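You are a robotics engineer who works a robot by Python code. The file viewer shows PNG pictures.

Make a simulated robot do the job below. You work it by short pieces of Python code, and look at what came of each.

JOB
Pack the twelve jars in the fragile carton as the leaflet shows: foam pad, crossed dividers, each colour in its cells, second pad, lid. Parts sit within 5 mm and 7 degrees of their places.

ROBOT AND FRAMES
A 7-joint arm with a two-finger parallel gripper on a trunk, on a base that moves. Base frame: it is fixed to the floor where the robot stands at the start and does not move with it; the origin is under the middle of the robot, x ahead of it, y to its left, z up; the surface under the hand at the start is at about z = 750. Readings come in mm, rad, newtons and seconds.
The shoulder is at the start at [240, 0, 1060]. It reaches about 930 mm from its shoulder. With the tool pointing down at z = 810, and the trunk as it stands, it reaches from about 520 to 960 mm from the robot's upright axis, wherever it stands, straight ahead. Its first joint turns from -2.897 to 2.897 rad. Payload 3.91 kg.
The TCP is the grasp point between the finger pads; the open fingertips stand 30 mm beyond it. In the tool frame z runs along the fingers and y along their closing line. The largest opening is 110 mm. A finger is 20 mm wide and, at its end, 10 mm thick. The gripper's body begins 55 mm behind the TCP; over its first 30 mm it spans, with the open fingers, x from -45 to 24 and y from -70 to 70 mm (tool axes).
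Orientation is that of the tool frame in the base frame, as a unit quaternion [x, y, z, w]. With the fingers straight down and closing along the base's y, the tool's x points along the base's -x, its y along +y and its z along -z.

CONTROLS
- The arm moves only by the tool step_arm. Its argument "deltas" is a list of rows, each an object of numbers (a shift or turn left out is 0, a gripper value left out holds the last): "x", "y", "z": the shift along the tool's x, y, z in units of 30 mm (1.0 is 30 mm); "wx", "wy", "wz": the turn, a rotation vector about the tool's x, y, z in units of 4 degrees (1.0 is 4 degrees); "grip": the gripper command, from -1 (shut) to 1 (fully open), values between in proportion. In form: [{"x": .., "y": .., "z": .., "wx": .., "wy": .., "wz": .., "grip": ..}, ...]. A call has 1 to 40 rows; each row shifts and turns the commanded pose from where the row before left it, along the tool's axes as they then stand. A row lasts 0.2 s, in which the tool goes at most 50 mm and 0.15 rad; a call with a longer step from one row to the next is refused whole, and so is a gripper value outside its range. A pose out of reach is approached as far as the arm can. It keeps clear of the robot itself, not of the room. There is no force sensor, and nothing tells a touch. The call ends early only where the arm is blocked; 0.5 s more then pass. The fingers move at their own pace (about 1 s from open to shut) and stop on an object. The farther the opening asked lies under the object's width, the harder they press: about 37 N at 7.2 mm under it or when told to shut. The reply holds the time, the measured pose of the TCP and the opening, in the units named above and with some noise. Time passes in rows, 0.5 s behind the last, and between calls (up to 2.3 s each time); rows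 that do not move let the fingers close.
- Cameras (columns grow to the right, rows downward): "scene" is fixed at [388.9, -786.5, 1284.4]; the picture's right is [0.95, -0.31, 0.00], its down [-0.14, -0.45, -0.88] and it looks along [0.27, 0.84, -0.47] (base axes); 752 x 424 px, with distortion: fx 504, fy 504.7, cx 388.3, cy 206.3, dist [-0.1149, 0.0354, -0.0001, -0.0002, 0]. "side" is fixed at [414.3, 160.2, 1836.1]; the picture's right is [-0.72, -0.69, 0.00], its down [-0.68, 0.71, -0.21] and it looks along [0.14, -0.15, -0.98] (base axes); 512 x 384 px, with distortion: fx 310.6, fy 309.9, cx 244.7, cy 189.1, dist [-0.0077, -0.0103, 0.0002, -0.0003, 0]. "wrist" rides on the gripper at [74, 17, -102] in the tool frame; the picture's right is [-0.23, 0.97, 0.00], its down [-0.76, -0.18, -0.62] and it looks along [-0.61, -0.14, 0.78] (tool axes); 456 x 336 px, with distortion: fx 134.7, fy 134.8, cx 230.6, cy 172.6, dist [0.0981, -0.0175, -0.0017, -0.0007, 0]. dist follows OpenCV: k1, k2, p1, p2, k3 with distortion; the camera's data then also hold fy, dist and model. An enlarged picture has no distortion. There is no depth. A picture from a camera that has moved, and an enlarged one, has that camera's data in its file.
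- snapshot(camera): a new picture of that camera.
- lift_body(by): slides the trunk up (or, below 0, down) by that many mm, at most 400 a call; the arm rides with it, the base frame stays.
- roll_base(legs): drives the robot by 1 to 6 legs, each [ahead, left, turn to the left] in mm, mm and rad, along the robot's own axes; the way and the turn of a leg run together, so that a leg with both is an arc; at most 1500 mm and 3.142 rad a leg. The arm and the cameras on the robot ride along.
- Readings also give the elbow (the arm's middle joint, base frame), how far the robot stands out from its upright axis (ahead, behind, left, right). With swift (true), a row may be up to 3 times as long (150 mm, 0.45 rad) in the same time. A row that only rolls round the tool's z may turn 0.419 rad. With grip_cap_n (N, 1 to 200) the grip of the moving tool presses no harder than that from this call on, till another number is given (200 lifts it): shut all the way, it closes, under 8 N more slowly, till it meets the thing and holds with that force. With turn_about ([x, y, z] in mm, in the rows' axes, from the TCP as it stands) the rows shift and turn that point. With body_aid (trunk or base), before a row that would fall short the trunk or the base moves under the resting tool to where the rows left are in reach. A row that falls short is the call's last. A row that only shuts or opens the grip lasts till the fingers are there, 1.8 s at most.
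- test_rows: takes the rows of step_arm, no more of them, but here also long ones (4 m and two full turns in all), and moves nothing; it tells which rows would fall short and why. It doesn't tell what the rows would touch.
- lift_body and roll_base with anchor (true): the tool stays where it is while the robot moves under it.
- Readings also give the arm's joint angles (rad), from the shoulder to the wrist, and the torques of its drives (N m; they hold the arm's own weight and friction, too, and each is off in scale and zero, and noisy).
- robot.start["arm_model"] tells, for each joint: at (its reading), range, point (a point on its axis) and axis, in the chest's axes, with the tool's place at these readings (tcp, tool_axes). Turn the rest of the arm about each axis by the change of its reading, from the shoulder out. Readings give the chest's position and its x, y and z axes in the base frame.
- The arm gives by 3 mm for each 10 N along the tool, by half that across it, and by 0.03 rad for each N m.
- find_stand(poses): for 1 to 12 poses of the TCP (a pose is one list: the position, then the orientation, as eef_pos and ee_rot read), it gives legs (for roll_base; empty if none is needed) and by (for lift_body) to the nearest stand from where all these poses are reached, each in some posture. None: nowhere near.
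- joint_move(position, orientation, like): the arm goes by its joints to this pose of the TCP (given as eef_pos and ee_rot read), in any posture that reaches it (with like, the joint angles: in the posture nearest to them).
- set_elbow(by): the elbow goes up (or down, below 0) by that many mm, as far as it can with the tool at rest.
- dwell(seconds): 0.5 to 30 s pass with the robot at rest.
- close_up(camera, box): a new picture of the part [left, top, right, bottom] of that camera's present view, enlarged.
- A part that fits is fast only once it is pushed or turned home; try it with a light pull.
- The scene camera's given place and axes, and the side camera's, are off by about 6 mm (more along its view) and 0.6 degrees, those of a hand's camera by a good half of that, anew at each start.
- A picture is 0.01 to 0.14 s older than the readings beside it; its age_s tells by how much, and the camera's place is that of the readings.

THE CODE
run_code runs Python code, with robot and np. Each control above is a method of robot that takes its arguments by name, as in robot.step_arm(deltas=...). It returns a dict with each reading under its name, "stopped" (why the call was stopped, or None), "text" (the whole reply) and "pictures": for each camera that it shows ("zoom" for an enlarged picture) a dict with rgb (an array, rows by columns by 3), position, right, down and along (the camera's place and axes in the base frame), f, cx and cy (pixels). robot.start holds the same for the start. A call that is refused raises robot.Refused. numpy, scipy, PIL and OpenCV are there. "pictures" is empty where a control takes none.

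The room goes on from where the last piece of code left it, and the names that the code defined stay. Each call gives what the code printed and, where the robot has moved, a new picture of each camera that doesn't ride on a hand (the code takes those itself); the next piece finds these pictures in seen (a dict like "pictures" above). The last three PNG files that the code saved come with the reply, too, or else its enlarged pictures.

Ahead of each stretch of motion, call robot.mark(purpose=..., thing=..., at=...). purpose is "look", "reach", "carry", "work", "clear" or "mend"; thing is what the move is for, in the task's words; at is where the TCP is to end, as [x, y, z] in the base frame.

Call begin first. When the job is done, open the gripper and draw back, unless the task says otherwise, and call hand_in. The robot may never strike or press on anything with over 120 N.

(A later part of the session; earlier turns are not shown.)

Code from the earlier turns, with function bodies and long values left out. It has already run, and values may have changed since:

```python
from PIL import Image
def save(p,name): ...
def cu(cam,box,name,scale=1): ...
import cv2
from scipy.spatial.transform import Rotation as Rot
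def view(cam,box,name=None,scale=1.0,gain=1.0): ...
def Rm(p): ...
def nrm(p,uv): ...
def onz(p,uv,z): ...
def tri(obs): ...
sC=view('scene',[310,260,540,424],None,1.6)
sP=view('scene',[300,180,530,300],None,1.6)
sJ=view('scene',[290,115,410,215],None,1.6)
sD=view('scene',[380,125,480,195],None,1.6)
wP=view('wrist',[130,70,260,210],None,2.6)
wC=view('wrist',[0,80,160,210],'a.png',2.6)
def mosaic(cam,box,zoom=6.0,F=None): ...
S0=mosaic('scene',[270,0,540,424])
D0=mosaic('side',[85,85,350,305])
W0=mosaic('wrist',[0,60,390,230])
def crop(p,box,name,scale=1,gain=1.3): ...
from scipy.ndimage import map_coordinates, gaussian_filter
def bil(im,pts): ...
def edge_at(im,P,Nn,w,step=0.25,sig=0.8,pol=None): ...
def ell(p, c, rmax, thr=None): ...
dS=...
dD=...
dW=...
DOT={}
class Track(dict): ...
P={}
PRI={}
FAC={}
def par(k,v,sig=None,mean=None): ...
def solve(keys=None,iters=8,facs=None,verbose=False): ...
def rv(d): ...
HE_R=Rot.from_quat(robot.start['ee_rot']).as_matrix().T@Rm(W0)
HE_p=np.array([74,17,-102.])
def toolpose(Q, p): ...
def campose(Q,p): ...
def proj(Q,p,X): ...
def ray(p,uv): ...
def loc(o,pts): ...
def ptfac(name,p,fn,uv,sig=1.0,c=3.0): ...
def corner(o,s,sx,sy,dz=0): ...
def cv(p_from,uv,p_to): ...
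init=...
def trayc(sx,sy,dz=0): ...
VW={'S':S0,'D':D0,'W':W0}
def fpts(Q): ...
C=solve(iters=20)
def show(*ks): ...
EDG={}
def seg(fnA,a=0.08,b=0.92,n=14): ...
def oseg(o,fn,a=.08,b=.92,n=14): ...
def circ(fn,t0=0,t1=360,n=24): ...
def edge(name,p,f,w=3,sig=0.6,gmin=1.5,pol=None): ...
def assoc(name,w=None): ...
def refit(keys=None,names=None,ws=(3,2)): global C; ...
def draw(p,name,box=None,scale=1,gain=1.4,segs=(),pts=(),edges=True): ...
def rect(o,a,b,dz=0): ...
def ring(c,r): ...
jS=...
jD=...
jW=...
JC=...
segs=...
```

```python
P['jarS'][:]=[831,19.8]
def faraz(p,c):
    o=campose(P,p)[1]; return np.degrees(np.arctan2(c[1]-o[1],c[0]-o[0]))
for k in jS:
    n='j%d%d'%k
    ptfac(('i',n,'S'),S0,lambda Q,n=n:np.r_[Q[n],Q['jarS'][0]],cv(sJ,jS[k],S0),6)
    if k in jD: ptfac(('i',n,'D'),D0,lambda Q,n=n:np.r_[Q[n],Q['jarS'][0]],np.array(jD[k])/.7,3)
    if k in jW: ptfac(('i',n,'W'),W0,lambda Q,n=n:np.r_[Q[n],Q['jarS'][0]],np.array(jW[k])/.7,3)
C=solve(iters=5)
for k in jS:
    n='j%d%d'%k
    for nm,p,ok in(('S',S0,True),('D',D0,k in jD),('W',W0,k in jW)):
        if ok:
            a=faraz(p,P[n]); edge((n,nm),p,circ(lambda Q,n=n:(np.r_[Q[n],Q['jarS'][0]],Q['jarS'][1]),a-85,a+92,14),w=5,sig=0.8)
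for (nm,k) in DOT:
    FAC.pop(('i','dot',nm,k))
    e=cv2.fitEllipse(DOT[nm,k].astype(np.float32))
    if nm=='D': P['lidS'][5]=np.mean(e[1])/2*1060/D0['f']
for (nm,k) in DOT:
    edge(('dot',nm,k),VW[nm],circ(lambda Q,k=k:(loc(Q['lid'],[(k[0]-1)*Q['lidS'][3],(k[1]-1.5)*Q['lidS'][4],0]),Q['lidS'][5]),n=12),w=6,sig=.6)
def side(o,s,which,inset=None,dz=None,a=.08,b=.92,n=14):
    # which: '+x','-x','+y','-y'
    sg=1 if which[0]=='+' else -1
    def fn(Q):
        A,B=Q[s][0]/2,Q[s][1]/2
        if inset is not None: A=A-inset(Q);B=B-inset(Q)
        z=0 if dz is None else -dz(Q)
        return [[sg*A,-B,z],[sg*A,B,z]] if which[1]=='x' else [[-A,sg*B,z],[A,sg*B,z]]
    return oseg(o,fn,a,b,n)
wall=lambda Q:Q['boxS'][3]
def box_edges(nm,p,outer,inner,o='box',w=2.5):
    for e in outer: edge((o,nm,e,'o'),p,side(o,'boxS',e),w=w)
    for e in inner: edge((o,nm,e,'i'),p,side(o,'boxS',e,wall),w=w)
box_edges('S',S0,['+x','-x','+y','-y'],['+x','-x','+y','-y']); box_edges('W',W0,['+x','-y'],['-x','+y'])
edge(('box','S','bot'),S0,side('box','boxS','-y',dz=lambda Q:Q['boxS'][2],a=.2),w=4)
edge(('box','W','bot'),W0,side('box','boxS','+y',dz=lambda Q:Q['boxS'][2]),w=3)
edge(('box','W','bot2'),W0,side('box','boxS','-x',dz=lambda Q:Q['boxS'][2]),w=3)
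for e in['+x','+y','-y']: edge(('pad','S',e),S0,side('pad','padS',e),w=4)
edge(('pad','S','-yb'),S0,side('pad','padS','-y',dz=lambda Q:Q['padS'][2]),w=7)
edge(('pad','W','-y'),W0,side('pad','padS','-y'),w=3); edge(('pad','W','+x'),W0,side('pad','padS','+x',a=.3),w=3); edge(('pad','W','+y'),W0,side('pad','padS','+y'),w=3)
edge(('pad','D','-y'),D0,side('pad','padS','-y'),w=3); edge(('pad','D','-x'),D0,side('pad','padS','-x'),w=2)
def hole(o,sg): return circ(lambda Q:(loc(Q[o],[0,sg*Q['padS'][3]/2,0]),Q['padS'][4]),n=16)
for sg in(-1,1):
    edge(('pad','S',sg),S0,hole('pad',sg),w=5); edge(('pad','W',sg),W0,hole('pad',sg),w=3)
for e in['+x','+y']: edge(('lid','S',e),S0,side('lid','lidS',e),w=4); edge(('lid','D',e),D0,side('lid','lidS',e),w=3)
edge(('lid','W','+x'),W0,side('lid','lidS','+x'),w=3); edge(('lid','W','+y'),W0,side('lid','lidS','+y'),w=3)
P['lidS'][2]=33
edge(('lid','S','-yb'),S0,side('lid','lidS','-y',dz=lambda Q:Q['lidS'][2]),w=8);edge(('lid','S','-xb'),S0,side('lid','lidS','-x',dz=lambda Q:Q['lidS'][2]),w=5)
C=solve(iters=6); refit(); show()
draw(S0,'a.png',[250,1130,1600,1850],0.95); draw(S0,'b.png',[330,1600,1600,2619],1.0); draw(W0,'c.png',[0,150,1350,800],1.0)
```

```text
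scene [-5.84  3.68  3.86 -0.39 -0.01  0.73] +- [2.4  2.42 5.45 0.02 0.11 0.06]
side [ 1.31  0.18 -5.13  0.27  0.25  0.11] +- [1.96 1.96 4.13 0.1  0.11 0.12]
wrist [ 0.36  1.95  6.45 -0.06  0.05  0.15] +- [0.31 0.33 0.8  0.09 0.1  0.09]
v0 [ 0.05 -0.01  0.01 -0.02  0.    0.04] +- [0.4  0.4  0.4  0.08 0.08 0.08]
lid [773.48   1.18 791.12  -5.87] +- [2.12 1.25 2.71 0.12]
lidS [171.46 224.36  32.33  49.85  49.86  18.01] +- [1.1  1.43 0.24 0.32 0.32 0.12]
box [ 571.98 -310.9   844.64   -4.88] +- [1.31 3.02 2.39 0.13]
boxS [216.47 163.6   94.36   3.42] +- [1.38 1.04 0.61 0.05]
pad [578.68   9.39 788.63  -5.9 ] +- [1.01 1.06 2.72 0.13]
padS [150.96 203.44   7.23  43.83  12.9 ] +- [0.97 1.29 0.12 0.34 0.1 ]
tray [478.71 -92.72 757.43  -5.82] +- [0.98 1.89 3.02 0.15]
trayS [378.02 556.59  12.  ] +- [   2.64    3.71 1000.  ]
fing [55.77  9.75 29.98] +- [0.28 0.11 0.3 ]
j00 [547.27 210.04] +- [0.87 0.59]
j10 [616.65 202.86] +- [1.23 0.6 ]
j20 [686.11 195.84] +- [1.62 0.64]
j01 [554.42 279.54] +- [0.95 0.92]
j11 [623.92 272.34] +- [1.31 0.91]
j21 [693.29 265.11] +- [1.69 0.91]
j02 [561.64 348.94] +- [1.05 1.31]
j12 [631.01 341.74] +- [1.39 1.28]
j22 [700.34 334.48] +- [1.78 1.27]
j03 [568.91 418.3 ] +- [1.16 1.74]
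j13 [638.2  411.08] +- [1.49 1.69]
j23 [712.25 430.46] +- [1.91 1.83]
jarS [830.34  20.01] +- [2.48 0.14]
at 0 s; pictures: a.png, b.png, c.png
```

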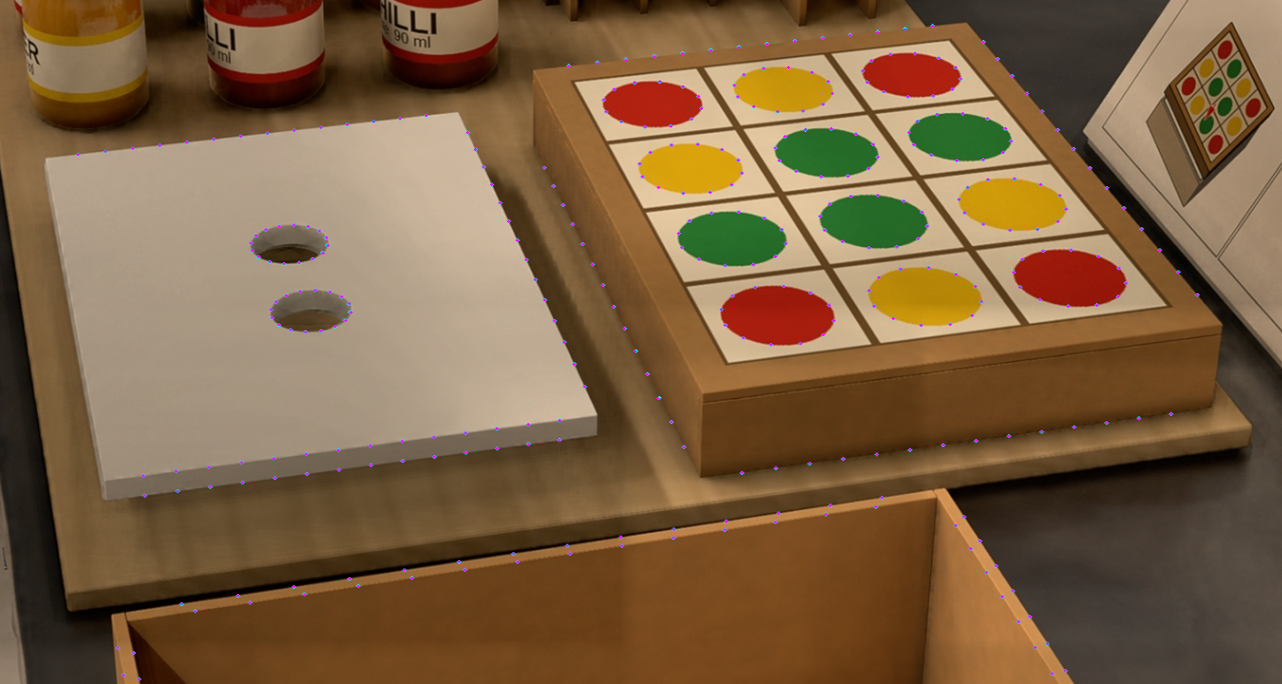

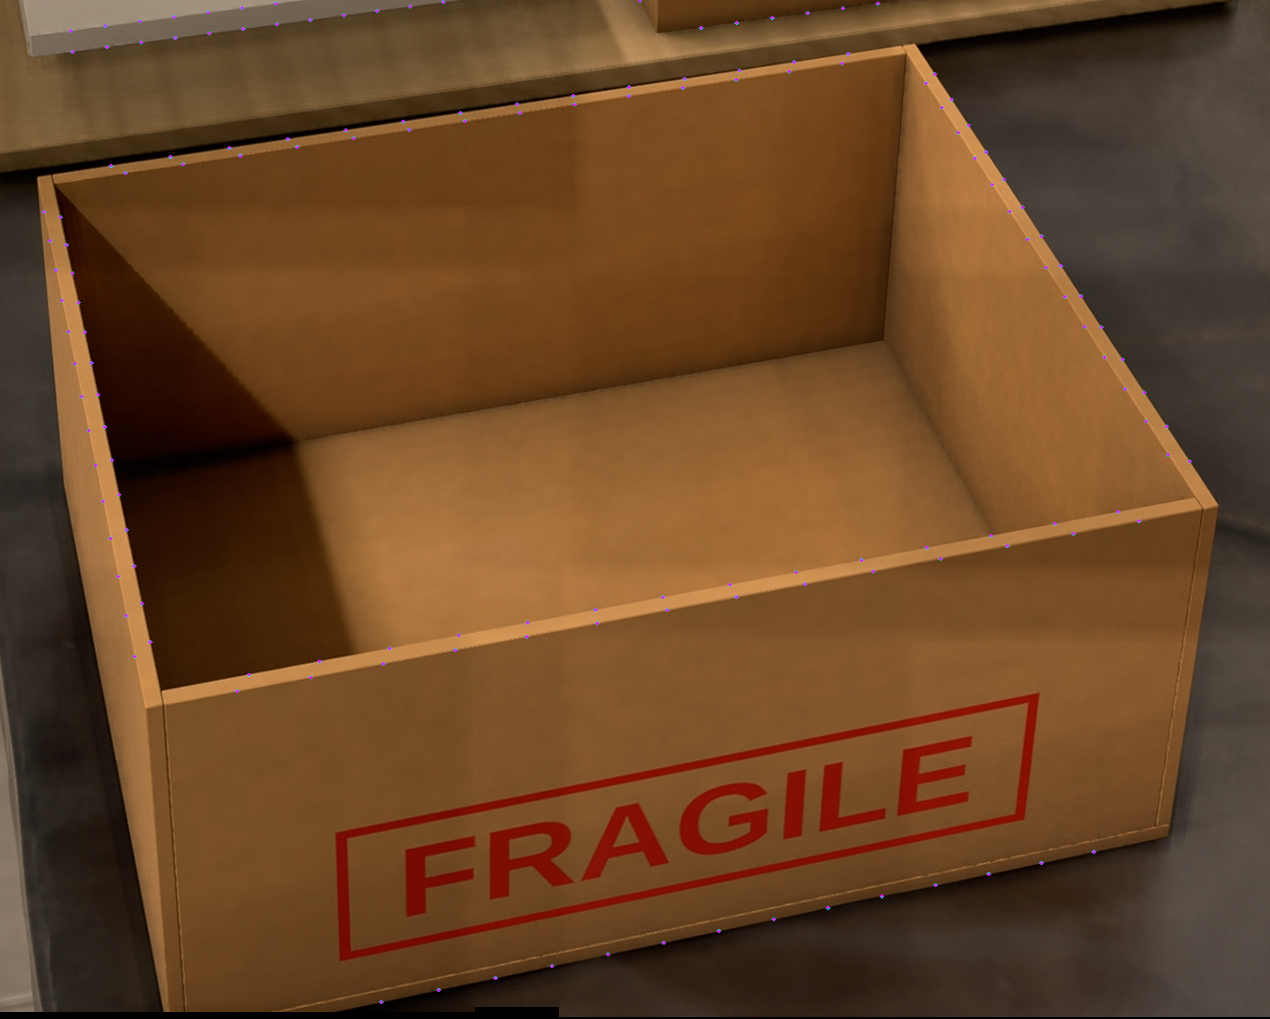

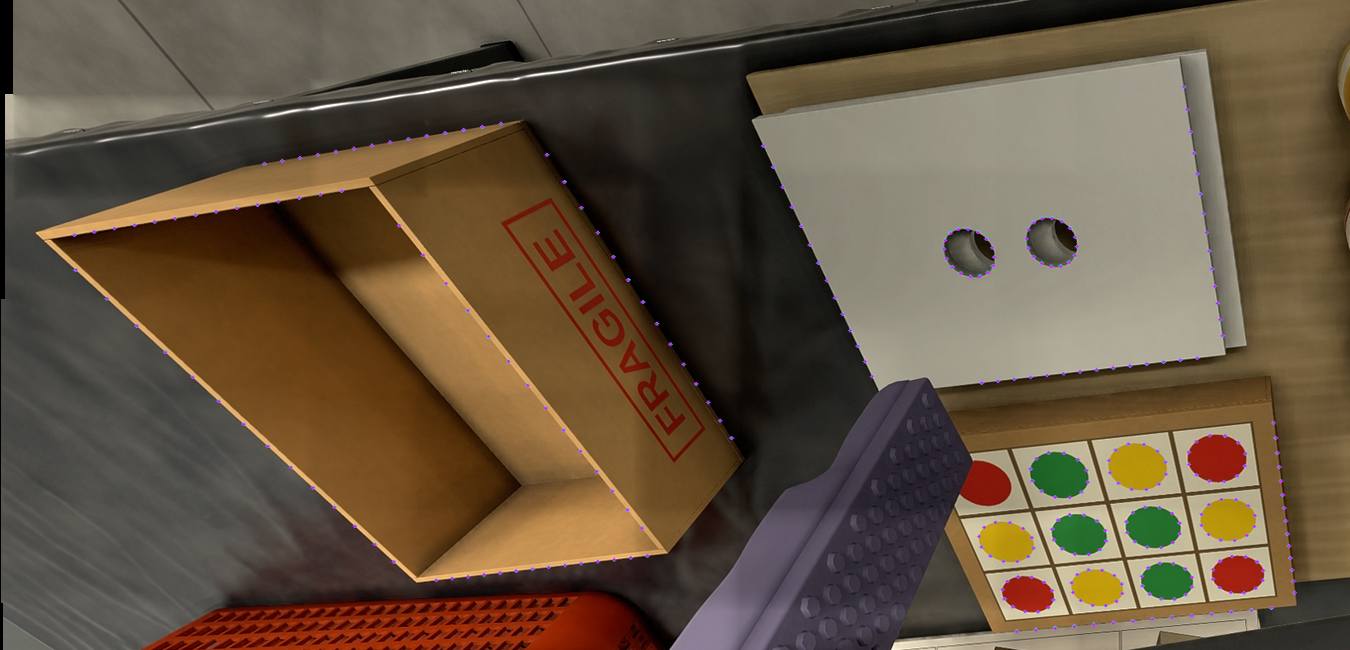

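```python
# top corners in the scene close-up (near end: left,right ; far end left)
dn=[((367,405),(378,404),(228,179),(364,588)),((486,392),(498,391),(335,168),(482,576)),((606,379),(617,378),(443,158),(600,564)),((757,411),(769,410),(523,116),(749,597)),((877,401),(888,400),(627,107),(865,584))]
dd=[((559,306),(269,541)),((517,254),(228,487)),((477,202),(187,434)),((483,115),(96,421)),((443,65),(55,368))]
for i,(a,b) in enumerate(zip(dn,dd)):
    A,r1=tri([(S0,cv(sD,a[1],S0)),(D0,np.array(b[0])/1.3+[20,450])]); B,r2=tri([(S0,cv(sD,(a[2][0]+9,a[2][1]-1),S0)),(D0,np.array(b[1])/1.3+[20,450])])
    print(i,A.round(1),B.round(1),r1,r2,np.linalg.norm(A-B).round(1))
    par('d%d'%i,[(A[0]+B[0])/2-1.7,(A[1]+B[1])/2,(A[2]+B[2])/2,-5.9])
par('dsS',[3.4,154,52]); par('dlS',[3.4,207,52])
for i,a in enumerate(dn):
    o='d%d'%i; s='dsS' if i<3 else 'dlS'
    for j,(uv,c) in enumerate(zip(a,[(-1,-1,0),(1,-1,0),(-1,1,0),(-1,-1,1)])): ptfac(('i',o,j),S0,corner(o,s,*c),cv(sD,uv,S0),1.5)
    ptfac(('i',o,'D0'),D0,corner(o,s,1,-1),np.array(dd[i][0])/1.3+[20,450],1.5); ptfac(('i',o,'D1'),D0,corner(o,s,1,1),np.array(dd[i][1])/1.3+[20,450],1.5)
C.update(solve(iters=6))
for i in range(5):
    o='d%d'%i; s='dsS' if i<3 else 'dlS'
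    edge((o,'D'),D0,side(o,s,'+x'),w=2)
    edge((o,'S'),S0,side(o,s,'+x'),w=2)
edge(('tray','S'),S0,oseg('tray',lambda Q:[[0,0,0],[Q['trayS'][0],0,0]]),w=5)
P['trayS'][2]=8
edge(('tray','Sb'),S0,oseg('tray',lambda Q:[[0,0,-Q['trayS'][2]],[Q['trayS'][0],0,-Q['trayS'][2]]],a=.7,b=.97),w=6)
edge(('tray','Sx'),S0,oseg('tray',lambda Q:[[0,0,0],[0,Q['trayS'][1],0]]),w=5)
edge(('tray','Dx'),D0,oseg('tray',lambda Q:[[0,0,0],[0,Q['trayS'][1],0]]),w=3)
edge(('tray','Dy'),D0,oseg('tray',lambda Q:[[0,Q['trayS'][1],0],[Q['trayS'][0],Q['trayS'][1],0]]),w=3)
FAC['ontray']=dict(fn=lambda Q:np.array([Q['lid'][2]-Q['lidS'][2]-Q['tray'][2],Q['box'][2]-Q['boxS'][2]-(Q['tray'][2]-Q['trayS'][2])]+[Q['d%d'%i][2]-Q['dsS' if i<3 else 'dlS'][2]-Q['tray'][2] for i in range(5)])/0.3,c=3)
FAC['scale']=dict(fn=lambda Q:np.array([np.linalg.norm(Q['j03']-Q['j00'])-210,np.linalg.norm(Q['j20']-Q['j00'])-140])/0.4,c=3)
refit(); show('scene','side','wrist','lid','lidS','box','boxS','pad','padS','tray','trayS','jarS','d0','d1','d2','d3','d4','dsS','dlS')
draw(S0,'a.png',[740,830,1200,1170],2.8,gain=1.7); draw(D0,'b.png',[40,480,500,900],2.6,gain=1.7)
v=view('wrist',[245,150,321,206],'c.png',2.6,1.6)
```

```text
0 [751.6 216.7 808.3] [767.2 370.7 808. ] [0.4, 0.4] [0.8, 0.8] 154.8
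1 [781.4 213.5 808.7] [796.6 367.3 808.5] [0.3, 0.3] [0.7, 0.7] 154.6
2 [810.8 209.7 809.3] [826.5 364.3 808.6] [0.4, 0.4] [0.8, 0.8] 155.4
3 [838.2 181.1 808.6] [858.9 387.4 808.3] [0.5, 0.5] [0.7, 0.7] 207.3
4 [868.  177.7 808.3] [889.  384.5 808.3] [0.4, 0.4] [0.6, 0.6] 207.8
scene [-5.39  4.5   1.91 -0.4  -0.01  0.74] +- [2.07 1.05 1.78 0.02 0.11 0.06]
side [ 2.43 -0.07 -6.63  0.26  0.19  0.13] +- [1.57 1.66 1.46 0.09 0.08 0.12]
wrist [ 0.37  2.    6.47 -0.05  0.04  0.15] +- [0.3  0.33 0.8  0.08 0.1  0.09]
lid [774.2    0.79 789.96  -5.88] +- [0.87 0.77 1.11 0.12]
lidS [171.87 224.87  32.43  49.98  49.98  18.06] +- [0.35 0.46 0.14 0.1  0.1  0.04]
box [ 572.16 -312.05  843.73   -4.89] +- [1.13 1.03 1.05 0.12]
boxS [216.96 163.97  94.56   3.44] +- [0.42 0.32 0.21 0.04]
pad [578.93   9.02 787.52  -5.92] +- [0.68 0.56 1.11 0.13]
padS [151.3  203.91   7.24  43.94  12.93] +- [0.33 0.4  0.11 0.21 0.07]
tray [477.67 -95.01 757.28  -5.88] +- [0.77 0.76 1.17 0.12]
trayS [378.73 560.42   6.82] +- [1.13 1.04 0.14]
jarS [829.22  20.07] +- [1.07 0.08]
d0 [759.41 294.17 807.31  -5.79] +- [0.9  0.89 1.14 0.17]
d1 [789.23 291.14 807.41  -5.81] +- [0.94 0.92 1.14 0.17]
d2 [819.02 287.78 807.52  -5.8 ] +- [0.97 0.96 1.14 0.17]
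d3 [848.88 284.75 807.57  -5.85] +- [1.02 1.01 1.14 0.15]
d4 [878.65 281.38 807.54  -5.86] +- [1.06 1.05 1.14 0.15]
dsS [  3.04 154.43  50.05] +- [0.24 0.62 0.34]
dlS [  2.97 207.68  50.17] +- [0.3  0.76 0.38]
at 0 s; pictures: a.png, b.png, c.png
```

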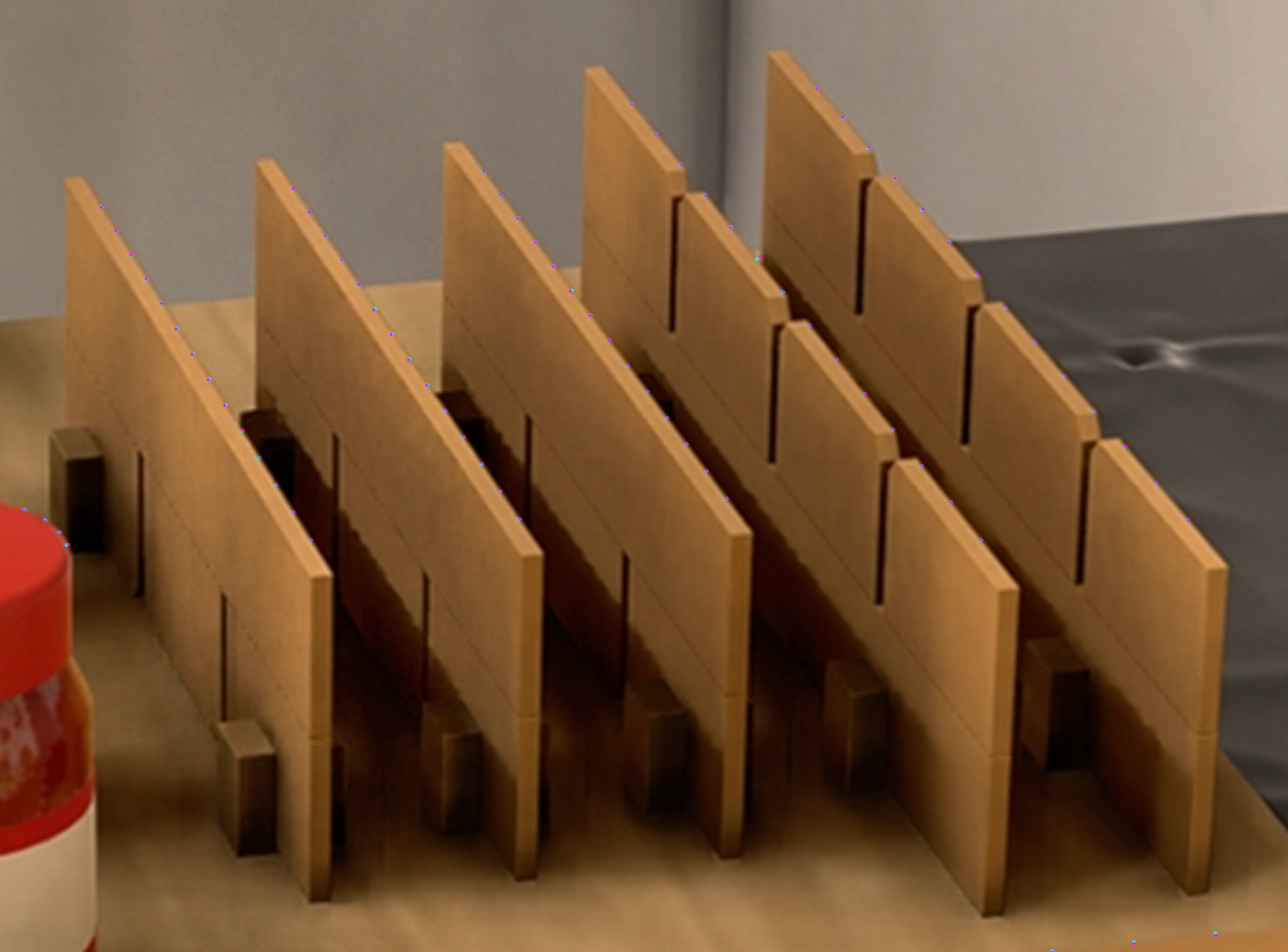

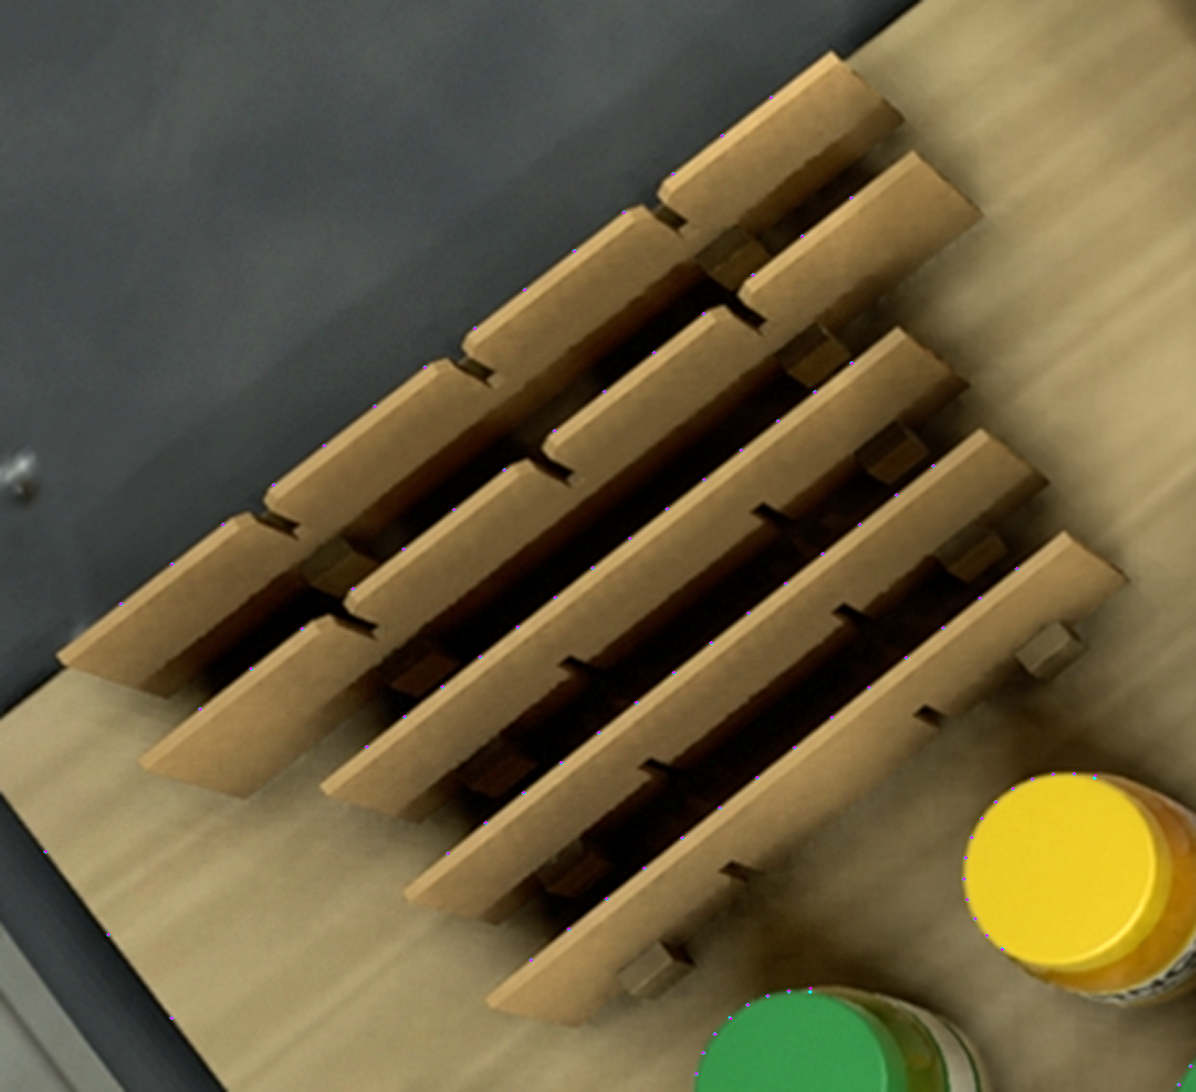

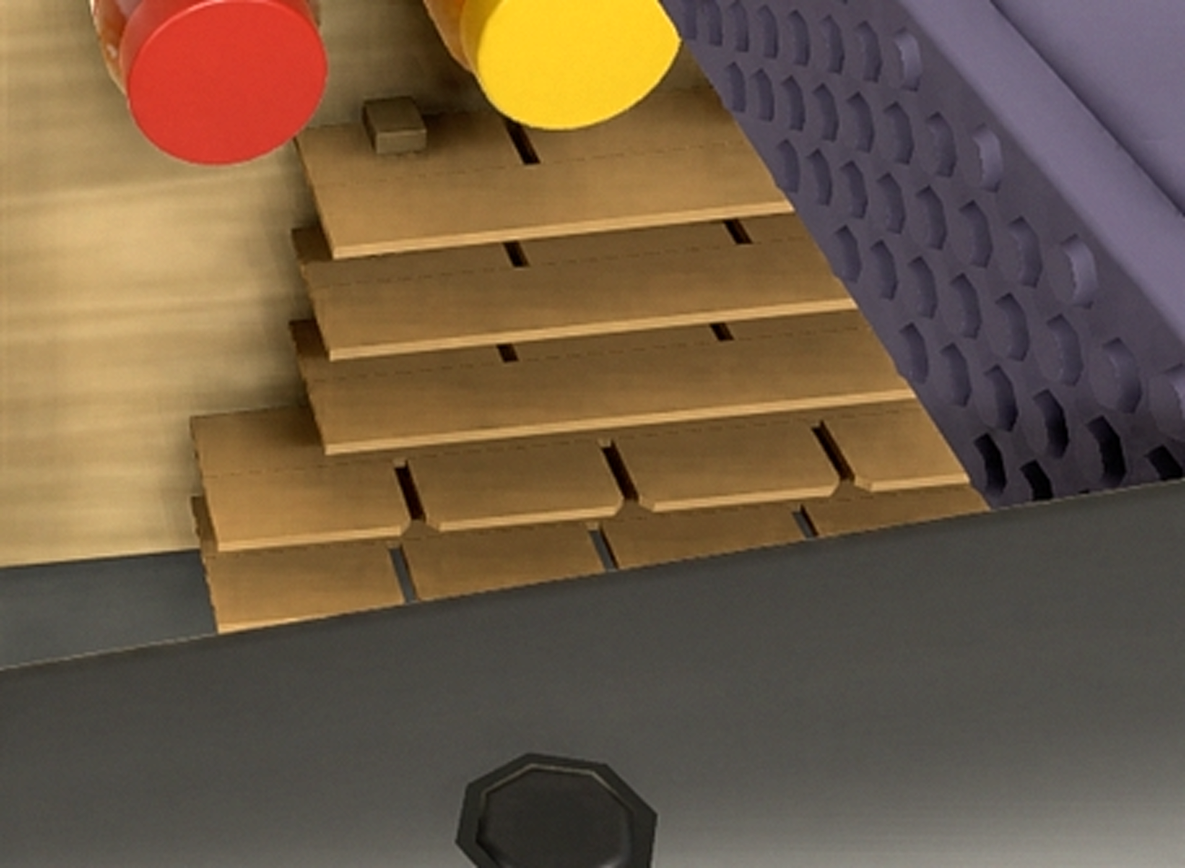

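```python
from scipy.spatial.transform import Slerp
R0=np.diag([-1,1,-1.])
def Rz(d): return rv([0,0,d])
def down(psi): return Rz(psi)@R0
def gcmd(w): return float(np.clip(-1+2*w/110,-1,1))
CMD={'p':np.array(robot.start['eef_pos'],float),'R':down(0)}
LAST=dict(robot.start); LOG=[]
def WP(p,R=None,v=45,r=0,w=None):
    return dict(p=np.array(p,float),R=(down(R) if np.isscalar(R) else R),v=v,r=r,w=w)
def plan(wps,acc=11,wmax=0.135,start=None):
    st=start or CMD; pts=[st['p']]+[w['p'] for w in wps]; n=len(wps)
    L=np.array([max(np.linalg.norm(pts[i+1]-pts[i]),1e-3) for i in range(n)]); S=np.r_[0,np.cumsum(L)]
    ks=[0]+[i+1 for i,w in enumerate(wps) if w['R'] is not None]; Rs=[st['R']]+[w['R'] for w in wps if w['R'] is not None]
    if ks[-1]!=n: ks.append(n); Rs.append(Rs[-1])
    s=np.linspace(0,S[-1],max(int(S[-1]*2),400)); X=np.stack([np.interp(s,S,np.array(pts)[:,k]) for k in range(3)],1)
    for i in range(1,n):
        r=wps[i-1]['r']
        if r>0:
            ra=min(r,L[i-1]*(0.5 if i>1 and wps[i-2]['r']>0 else 1)); rb=min(r,L[i]*(0.5 if wps[i]['r']>0 else 1))
            m=(s>S[i]-ra)&(s<S[i]+rb); t=((s[m]-S[i]+ra)/(ra+rb))[:,None]
            A=pts[i]+(pts[i-1]-pts[i])*ra/L[i-1]; B=pts[i]+(pts[i+1]-pts[i])*rb/L[i]; X[m]=(1-t)**2*A+2*t*(1-t)*pts[i]+t*t*B
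    sk=S[ks]; j=np.clip(np.searchsorted(sk,s,side='right')-1,0,len(sk)-2); u=(s-sk[j])/(sk[j+1]-sk[j]); u=np.clip(u,0,1); u=0.5*u+0.5*(3*u*u-2*u**3)
    sl=Slerp(np.arange(len(sk)),Rot.from_matrix(np.array(Rs))); ph=np.clip(j+u,0,len(sk)-1); RR=sl(ph)
    dl=np.linalg.norm(np.diff(X,axis=0),axis=1); da=(RR[:-1].inv()*RR[1:]).magnitude(); ds=np.maximum(np.hypot(dl,da*150),1e-9)
    seg=np.clip(np.searchsorted(S,(s[1:]+s[:-1])/2)-1,0,n-1); vs=np.array([w['v'] for w in wps])[seg]
    cap=ds/np.maximum(dl/vs,da/wmax+1e-12); V=np.r_[0,np.minimum(cap[1:],cap[:-1]),0]
    for i in range(1,len(V)): V[i]=min(V[i],np.sqrt(V[i-1]**2+2*acc*ds[i-1]))
    for i in range(len(V)-2,-1,-1): V[i]=min(V[i],np.sqrt(V[i+1]**2+2*acc*ds[i]))
    T=np.r_[0,np.cumsum(2*ds/np.maximum(V[1:]+V[:-1],1e-9))]; N=max(1,int(np.ceil(T[-1]-0.15))); tt=np.arange(1,N+1)*T[-1]/N
    Xs=np.stack([np.interp(tt,T,X[:,k]) for k in range(3)],1); Rr=sl(np.interp(tt,T,ph)).as_matrix(); sg=np.clip(np.searchsorted(S,np.interp(tt-0.5,T,s))-1,0,n-1)
    rows=[];p,R=st['p'],st['R']; g=None; done=-1
    for k in range(N):
        d=R.T@(Xs[k]-p)/30; w=np.degrees(Rot.from_matrix(R.T@Rr[k]).as_rotvec())/4
        row=dict(zip(('x','y','z','wx','wy','wz'),[round(float(a),5) for a in(*d,*w)]))
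        for q in range(done+1,sg[k]+1):
            if wps[q]['w'] is not None: row['grip']=gcmd(wps[q]['w'])
        done=sg[k]; rows.append(row); p,R=Xs[k],Rr[k]
    return rows,Xs,Rr
def psi_of(R): return np.degrees(np.arctan2(-R[0,1],R[1,1]))
def report(r):
    global LAST
    LAST=r; Rm_=Rot.from_quat(r['ee_rot']).as_matrix(); LOG.append((dict(CMD),{k:v for k,v in r.items() if k!='pictures'}))
    print('t',r['t'],'pos',r['eef_pos'],'err',(np.array(r['eef_pos'])-CMD['p']).round(1),'rot err',np.degrees(Rot.from_matrix(Rm_@CMD['R'].T).as_rotvec()).round(2),'w',r['gripper_width'],'stopped',r['stopped'])
    print('  q',r['joint angles'],'tau',r['joint torques'],'elbow',r['elbow'],'chest',r['chest position'])
def go(wps,pre=(),post=(),acc=11,wmax=.135,test=True,**kw):
    rows,Xs,Rr=plan(wps,acc,wmax) if wps else ([],[CMD['p']],[CMD['R']]); rows=list(pre)+rows+list(post)
    assert len(rows)<=40,len(rows)
    if test and wps:
        t=robot.test_rows(deltas=rows)
        if not reach_ok(t): print(t['text']); raise RuntimeError('reach')
    r=robot.step_arm(deltas=rows,**kw); CMD['p'],CMD['R']=np.array(Xs[-1]),np.array(Rr[-1]); print(len(rows),'rows'); report(r)
    if r['stopped']: print(r['text']); raise RuntimeError('stopped')
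    return r
rows,Xs,Rr=plan([WP([579,9,900],-5.9,r=80,w=34),WP([579,9,840],-5.9,v=25)])
print(len(rows),Xs.round(0)); t=robot.test_rows(deltas=rows); print(t)
for tgt,ps in[([572,-312,783],-94.9),([572,-312,905],-94.9),([879,281,815],-95.9),([879,281,930],-95.9),([490,-358,852],-50),([497,-252,852],-140),([497,-252,960],-140),([547,210,850],-50),([547,210,960],-50),([712,430,850],-50)]:
    d=CMD['R'].T@(np.array(tgt)-CMD['p'])/30
    print(tgt,ps,robot.test_rows(deltas=[dict(x=d[0],y=d[1],z=d[2],wz=-ps/4)])['text'])
```

```text
12 [[ 521.  141. 1094.]
 [ 524.  133. 1083.]
 [ 530.  120. 1063.]
 [ 538.  102. 1036.]
 [ 548.   79. 1003.]
 [ 558.   56.  969.]
 [ 568.   35.  935.]
 [ 574.   21.  905.]
 [ 577.   14.  881.]
 [ 579.   10.  859.]
 [ 579.    9.  845.]
 [ 579.    9.  840.]]
{'stopped': None, 'text': 'every row is in reach', 'every row is in reach': '', 'pictures': {}}
[572, -312, 783] -94.9 every row is in reach
[572, -312, 905] -94.9 every row is in reach
[879, 281, 815] -95.9 every row is in reach
[879, 281, 930] -95.9 every row is in reach
[490, -358, 852] -50 every row is in reach
[497, -252, 852] -140 every row is in reach
[497, -252, 960] -140 every row is in reach
[547, 210, 850] -50 every row is in reach
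[547, 210, 960] -50 every row is in reach
[712, 430, 850] -50 every row is in reach
at 0 s; pictures: scene, side
```

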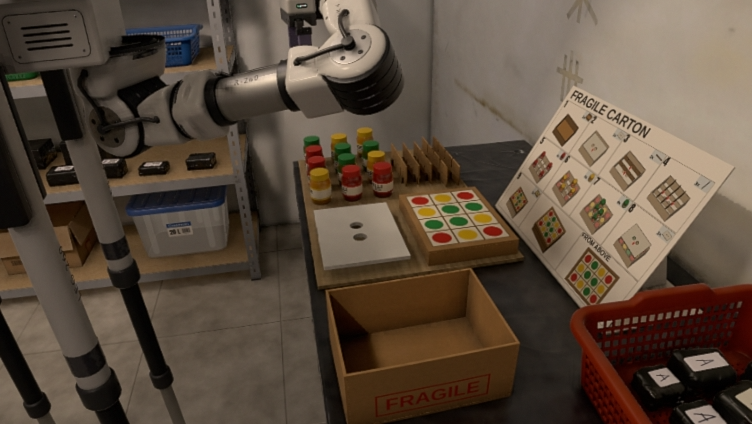

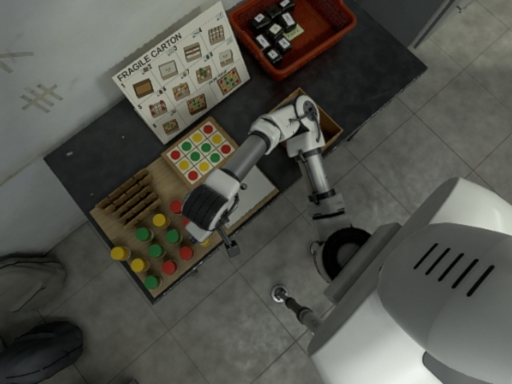

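```python
reach_ok=lambda t:t['text'].startswith('every row is in reach')
def mark(purpose,thing,at): robot.mark(purpose=purpose,thing=thing,at=[round(float(a),1) for a in at])
x,y=P['pad'][:2]
mark('reach','foam pad',[x,y,811.5])
r=go([WP([x,y,895],-5.9,r=80,w=34),WP([x,y,832],-5.9,v=25)])
w=robot.snapshot(camera='wrist')['pictures']['wrist']; save(w,'a.png')
Rt=Rm(w)@HE_R.T; print('tool from cam',(w['position']-Rt@HE_p).round(2),np.degrees(Rot.from_matrix(Rt@CMD['R'].T).as_rotvec()).round(2),w['age_s'])
```

```text
12 rows
t 2.8 pos [577.4, 9.1, 833.5] err [-1.5  0.1  1.5] rot err [ 0.22 -0.13  0.28] w 34.2 stopped None
  q [1.157, 1.566, -1.635, 2.365, -1.621, 1.527, -1.833] tau [0.13, 12.03, 7.3, 0.15, -0.09, -0.12, -0.06] elbow [417.4, -315.6, 1052.6] chest [140.1, -0.6, 1059.0]
tool from cam [578.68   8.95 833.35] [ 0.05 -0.3  -0.02] 0.03
at 3 s; pictures: scene, side, a.png
```

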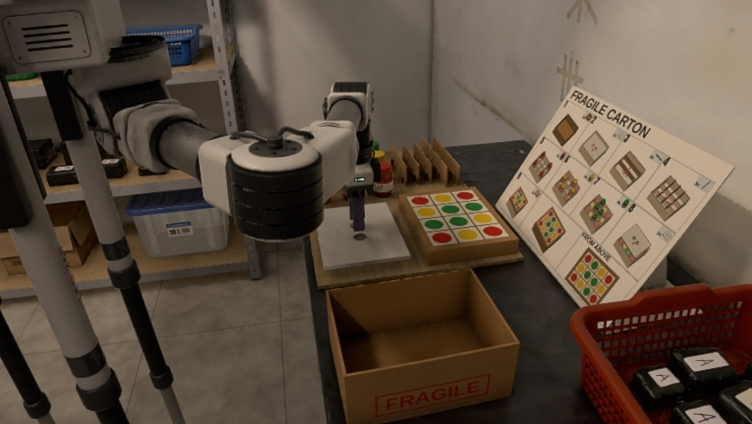

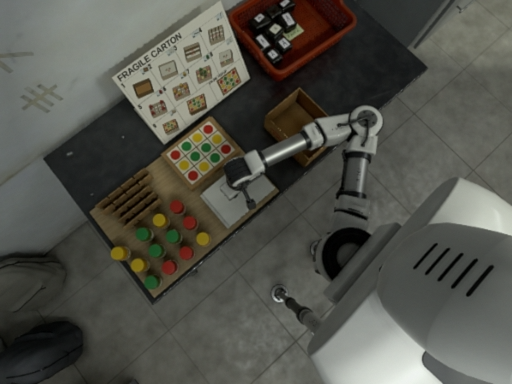

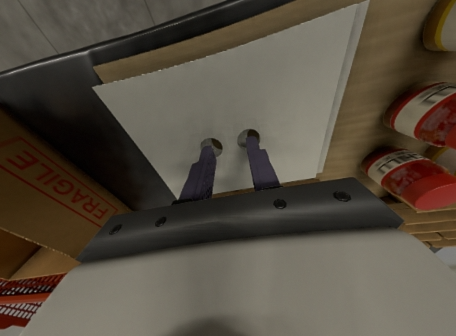

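```python
NV=[0]
def wview(box,zoom=4.0,sig=(.7,.15)):
    p=mosaic('wrist',box,zoom); NV[0]+=1; p['id']='v%d'%NV[0]; par(p['id'],[0]*6,[sig[0]]*3+[sig[1]]*3); p['w']=LAST['gripper_width']; p['cmd']=dict(CMD); return p
PRI['v0']=(np.zeros(6),np.array([.7]*3+[.15]*3))
W1=wview([60,0,456,220],3.0); W1z=mosaic('wrist',[180,115,290,200],6.0); W1z['id']=W1['id']
S1=view('scene',[320,170,445,241],None,1.0)
def tp(p,pts,Q=None):
    R,t=toolpose(Q or P,p); return np.asarray(pts,float).reshape(-1,3)@R.T+t
def fing_segs(p,w=None):
    w=(w if w is not None else p['w'])/2+.6; out=[]
    for s in(-1,1):
        out.append(tp(p,[[10,s*w,-30],[10,s*w,30],[-10,s*w,30],[-10,s*w,-30]])); out.append(tp(p,[[10,s*w,30],[10,s*(w+9.4),30],[10,s*(w+9.4),5]]))
    return out
segs=[rect(P['pad'],*P['padS'][:2])]+[ring(loc(P['pad'],[0,s*22,0]),13) for s in(-1,1)]+fing_segs(W1)
draw(W1,'a.png',segs=segs+[ring([*P['j%d%d'%k],P['jarS'][0]],20) for k in jS if k[1]==0]+[rect(P['box'],*P['boxS'][:2],-P['boxS'][2])],scale=1.2); draw(W1z,'b.png',segs=segs,scale=1.8); draw(S1,'c.png',segs=segs,scale=1.8,gain=2)
```

```text
at 3 s; pictures: a.png, b.png, c.png
```

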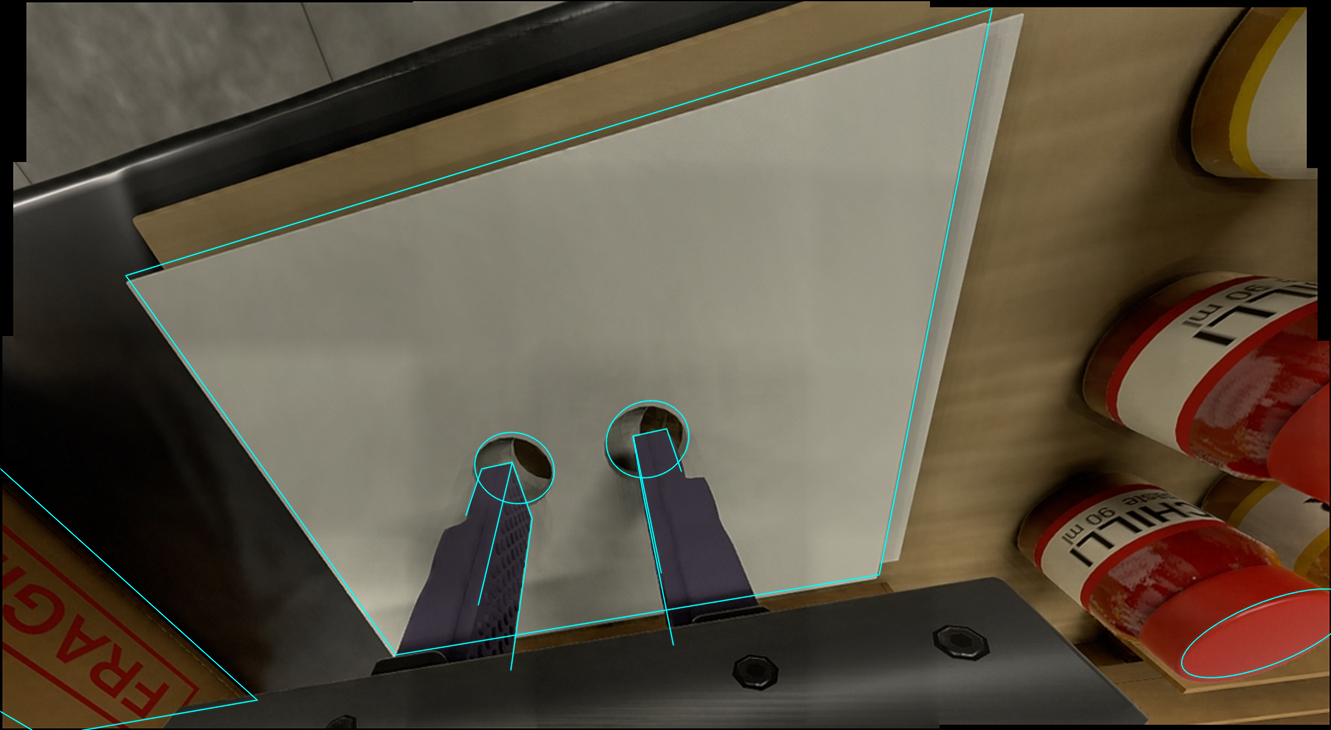

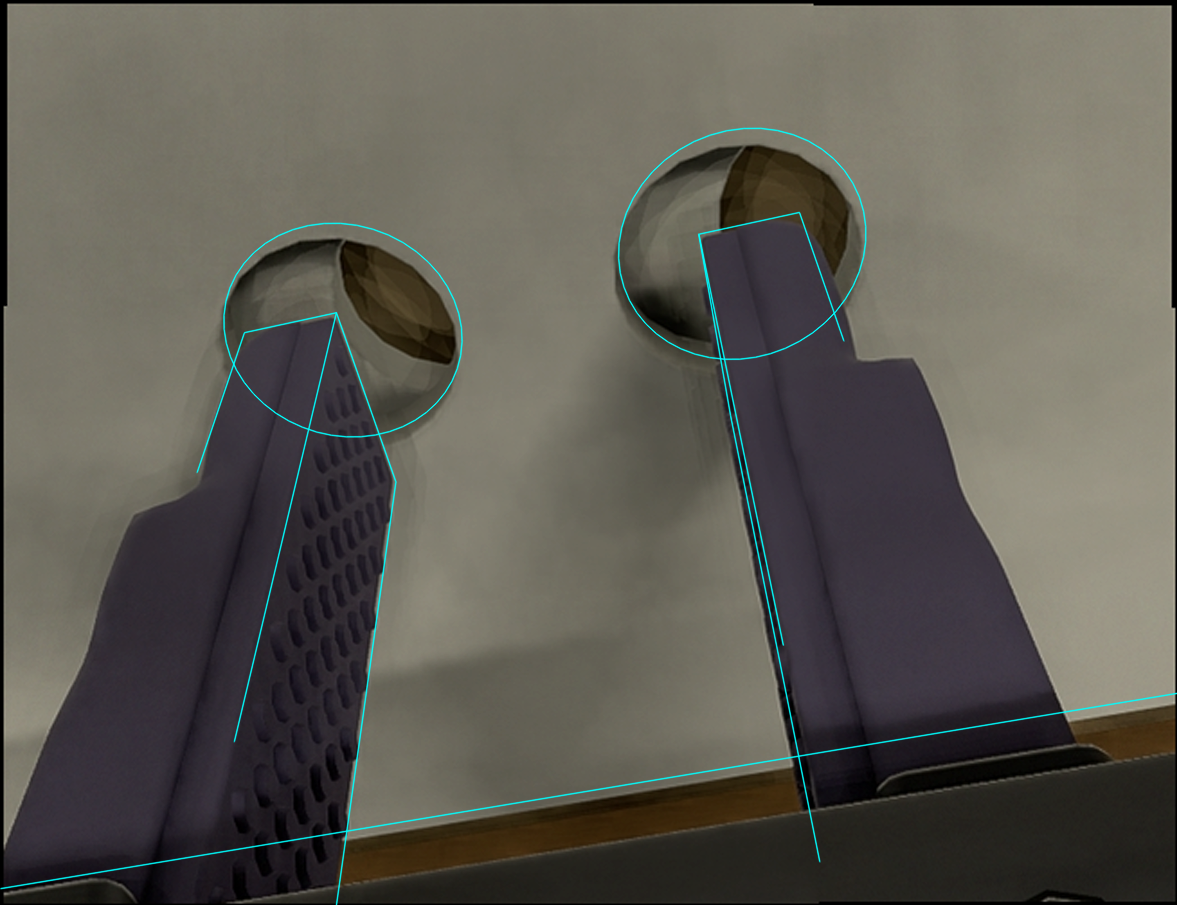

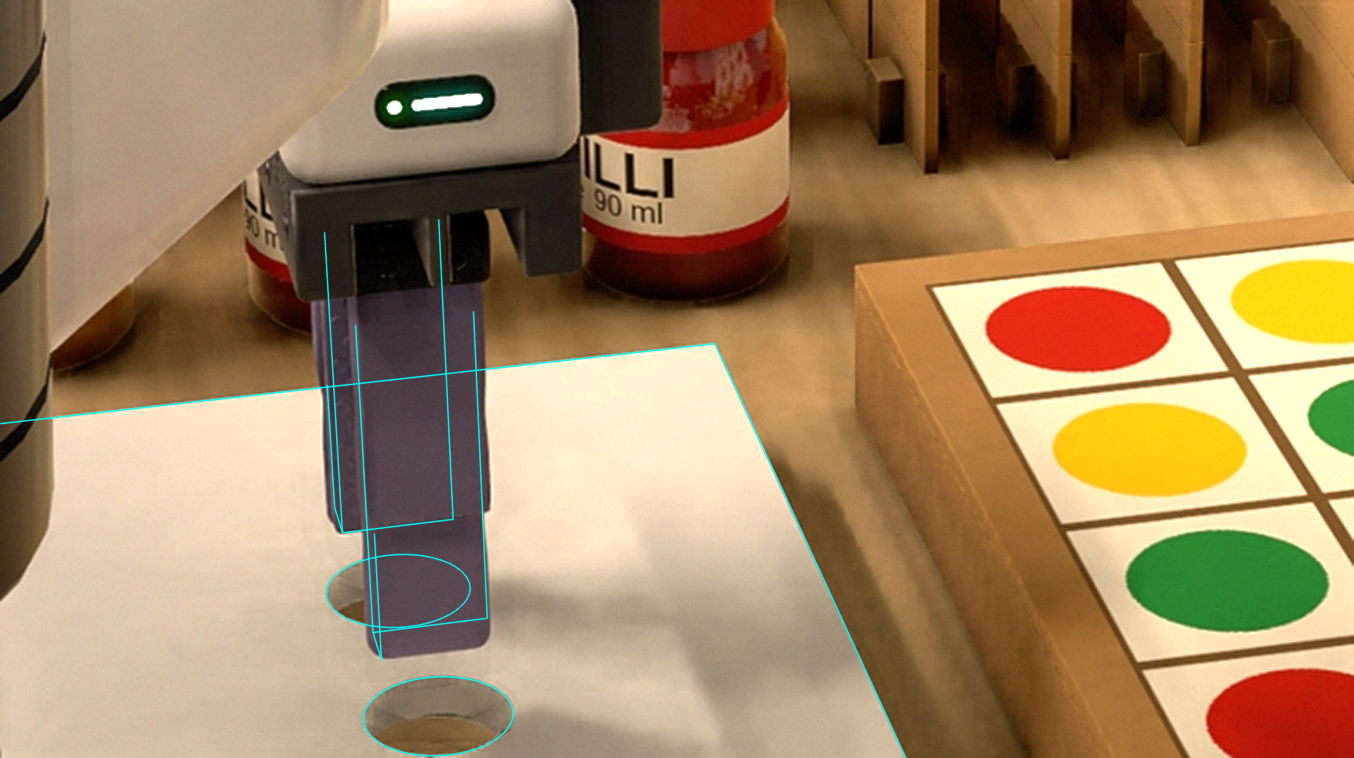

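```python
for e in['-x','-y','+y']: edge(('pad','W1',e),W1,side('pad','padS',e),w=12 if e=='-x' else 4,sig=.6)
edge(('pad','W1','+x'),W1z,side('pad','padS','+x',a=.42,b=.6),w=8)
def holearc(o,sg,t0,t1): return circ(lambda Q:(loc(Q[o],[0,sg*Q['padS'][3]/2,0]),Q['padS'][4]),t0,t1,n=14)
for sg in(-1,1): edge(('pad','W1',sg),W1z,holearc('pad',sg,100,270),w=12,sig=1.0)
edge(('tray','W1x'),W1,oseg('tray',lambda Q:[[0,0,0],[0,160,0]]),w=12)
edge(('box','W1b'),W1,side('box','boxS','+y',dz=lambda Q:Q['boxS'][2],a=.5,b=.95),w=4)
def tseg(p,fn,a=.1,b=.9,n=10): return seg(lambda Q:tp(p,fn(Q),Q),a,b,n)
par('fw',[10.3,10.0],[.4,.5])   # half width of the finger's back as seen, thickness
par('w1',[34.0],[.3])
def finger_edges_wrist(p,wk,nm):
    for s in(-1,1):
        edge((nm,'tip',s),p,tseg(p,lambda Q,s=s:[[Q['fing'][1],s*(Q[wk][0]/2+1),Q['fing'][2]],[Q['fing'][1],s*(Q[wk][0]/2+4),Q['fing'][2]]],n=5),w=4,sig=1)
    hw=lambda Q:Q[wk][0]/2+Q['fing'][0]-55
    edge((nm,'end'),p,tseg(p,lambda Q:[[10,-hw(Q),Q['fing'][2]],[-10,-hw(Q),Q['fing'][2]]],n=6),w=3,sig=1.5)
finger_edges_wrist(W1z,'w1','W1')
for s in(-1,1):
    edge(('S1','fx',s),S1,tseg(W1,lambda Q,s=s:[[s*Q['fw'][0],-(17+(2 if s>0 else 8)),8],[s*Q['fw'][0],-(17+(2 if s>0 else 8)),26]]),w=4,sig=1.2)
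edge(('S1','ft'),S1,tseg(W1,lambda Q:[[-7,-25.5,29.3],[7,-25.5,29.3]]),w=5,sig=2.5)
C.update(solve(iters=6)); refit(ws=(4,3,2)); show('scene','side','wrist','v0','v1','fing','fw','w1','pad','padS','box','boxS','tray','trayS','jarS','d4')
segs=[rect(P['pad'],*P['padS'][:2])]+[ring(loc(P['pad'],[0,s*22,0]),13) for s in(-1,1)]+fing_segs(W1)
draw(W1,'a.png',scale=1.2); draw(W1z,'b.png',segs=segs[3:],scale=1.8); draw(S1,'c.png',[100,150,400,421],segs=segs[3:],scale=3.5,gain=2)
R,t=toolpose(P,W1); print(t,np.degrees(Rot.from_matrix(R@CMD['R'].T).as_rotvec())); print('holes in tool',(loc(P['pad'],[[0,-22,0],[0,22,0]])-t)@R)
```

```text
scene [-4.94  3.32  1.7  -0.4  -0.02  0.73] +- [1.89 0.67 1.58 0.02 0.11 0.06]
side [ 2.63 -0.73 -7.3   0.26  0.19  0.12] +- [1.6  1.67 1.49 0.08 0.08 0.12]
wrist [ 0.11  2.28  5.41 -0.04  0.13  0.19] +- [0.34 0.32 0.35 0.11 0.11 0.08]
v0 [ 0.71 -0.44  0.23 -0.1   0.01  0.03] +- [0.53 0.52 0.53 0.1  0.11 0.1 ]
v1 [-0.57  0.46 -0.22  0.07 -0.    0.12] +- [0.52 0.52 0.53 0.1  0.11 0.1 ]
fing [56.06  9.75 29.77] +- [0.14 0.08 0.26]
fw [10.3 10. ] +- [0.11 0.5 ]
w1 [33.97] +- [0.24]
pad [579.15   8.73 789.02  -5.91] +- [0.53 0.53 0.61 0.13]
padS [151.11 203.79   7.22  43.96  12.97] +- [0.25 0.33 0.11 0.14 0.05]
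box [ 572.46 -312.1   845.17   -4.87] +- [0.93 0.81 0.6  0.12]
boxS [216.82 163.86  94.5    3.43] +- [0.35 0.27 0.19 0.04]
tray [478.03 -95.21 758.75  -5.86] +- [0.62 0.69 0.67 0.12]
trayS [378.48 560.01   6.82] +- [1.06 0.88 0.14]
jarS [830.7   20.06] +- [0.61 0.07]
d4 [878.6  281.02 809.02  -5.85] +- [0.91 1.05 0.7  0.15]
[578.1127   9.4137 833.1345] [ 0.122  -0.3014  0.1056]
holes in tool [[ -0.8318 -22.6928  44.0582]
 [ -0.9228  21.307   44.1754]]
at 3 s; pictures: a.png, b.png, c.png
```

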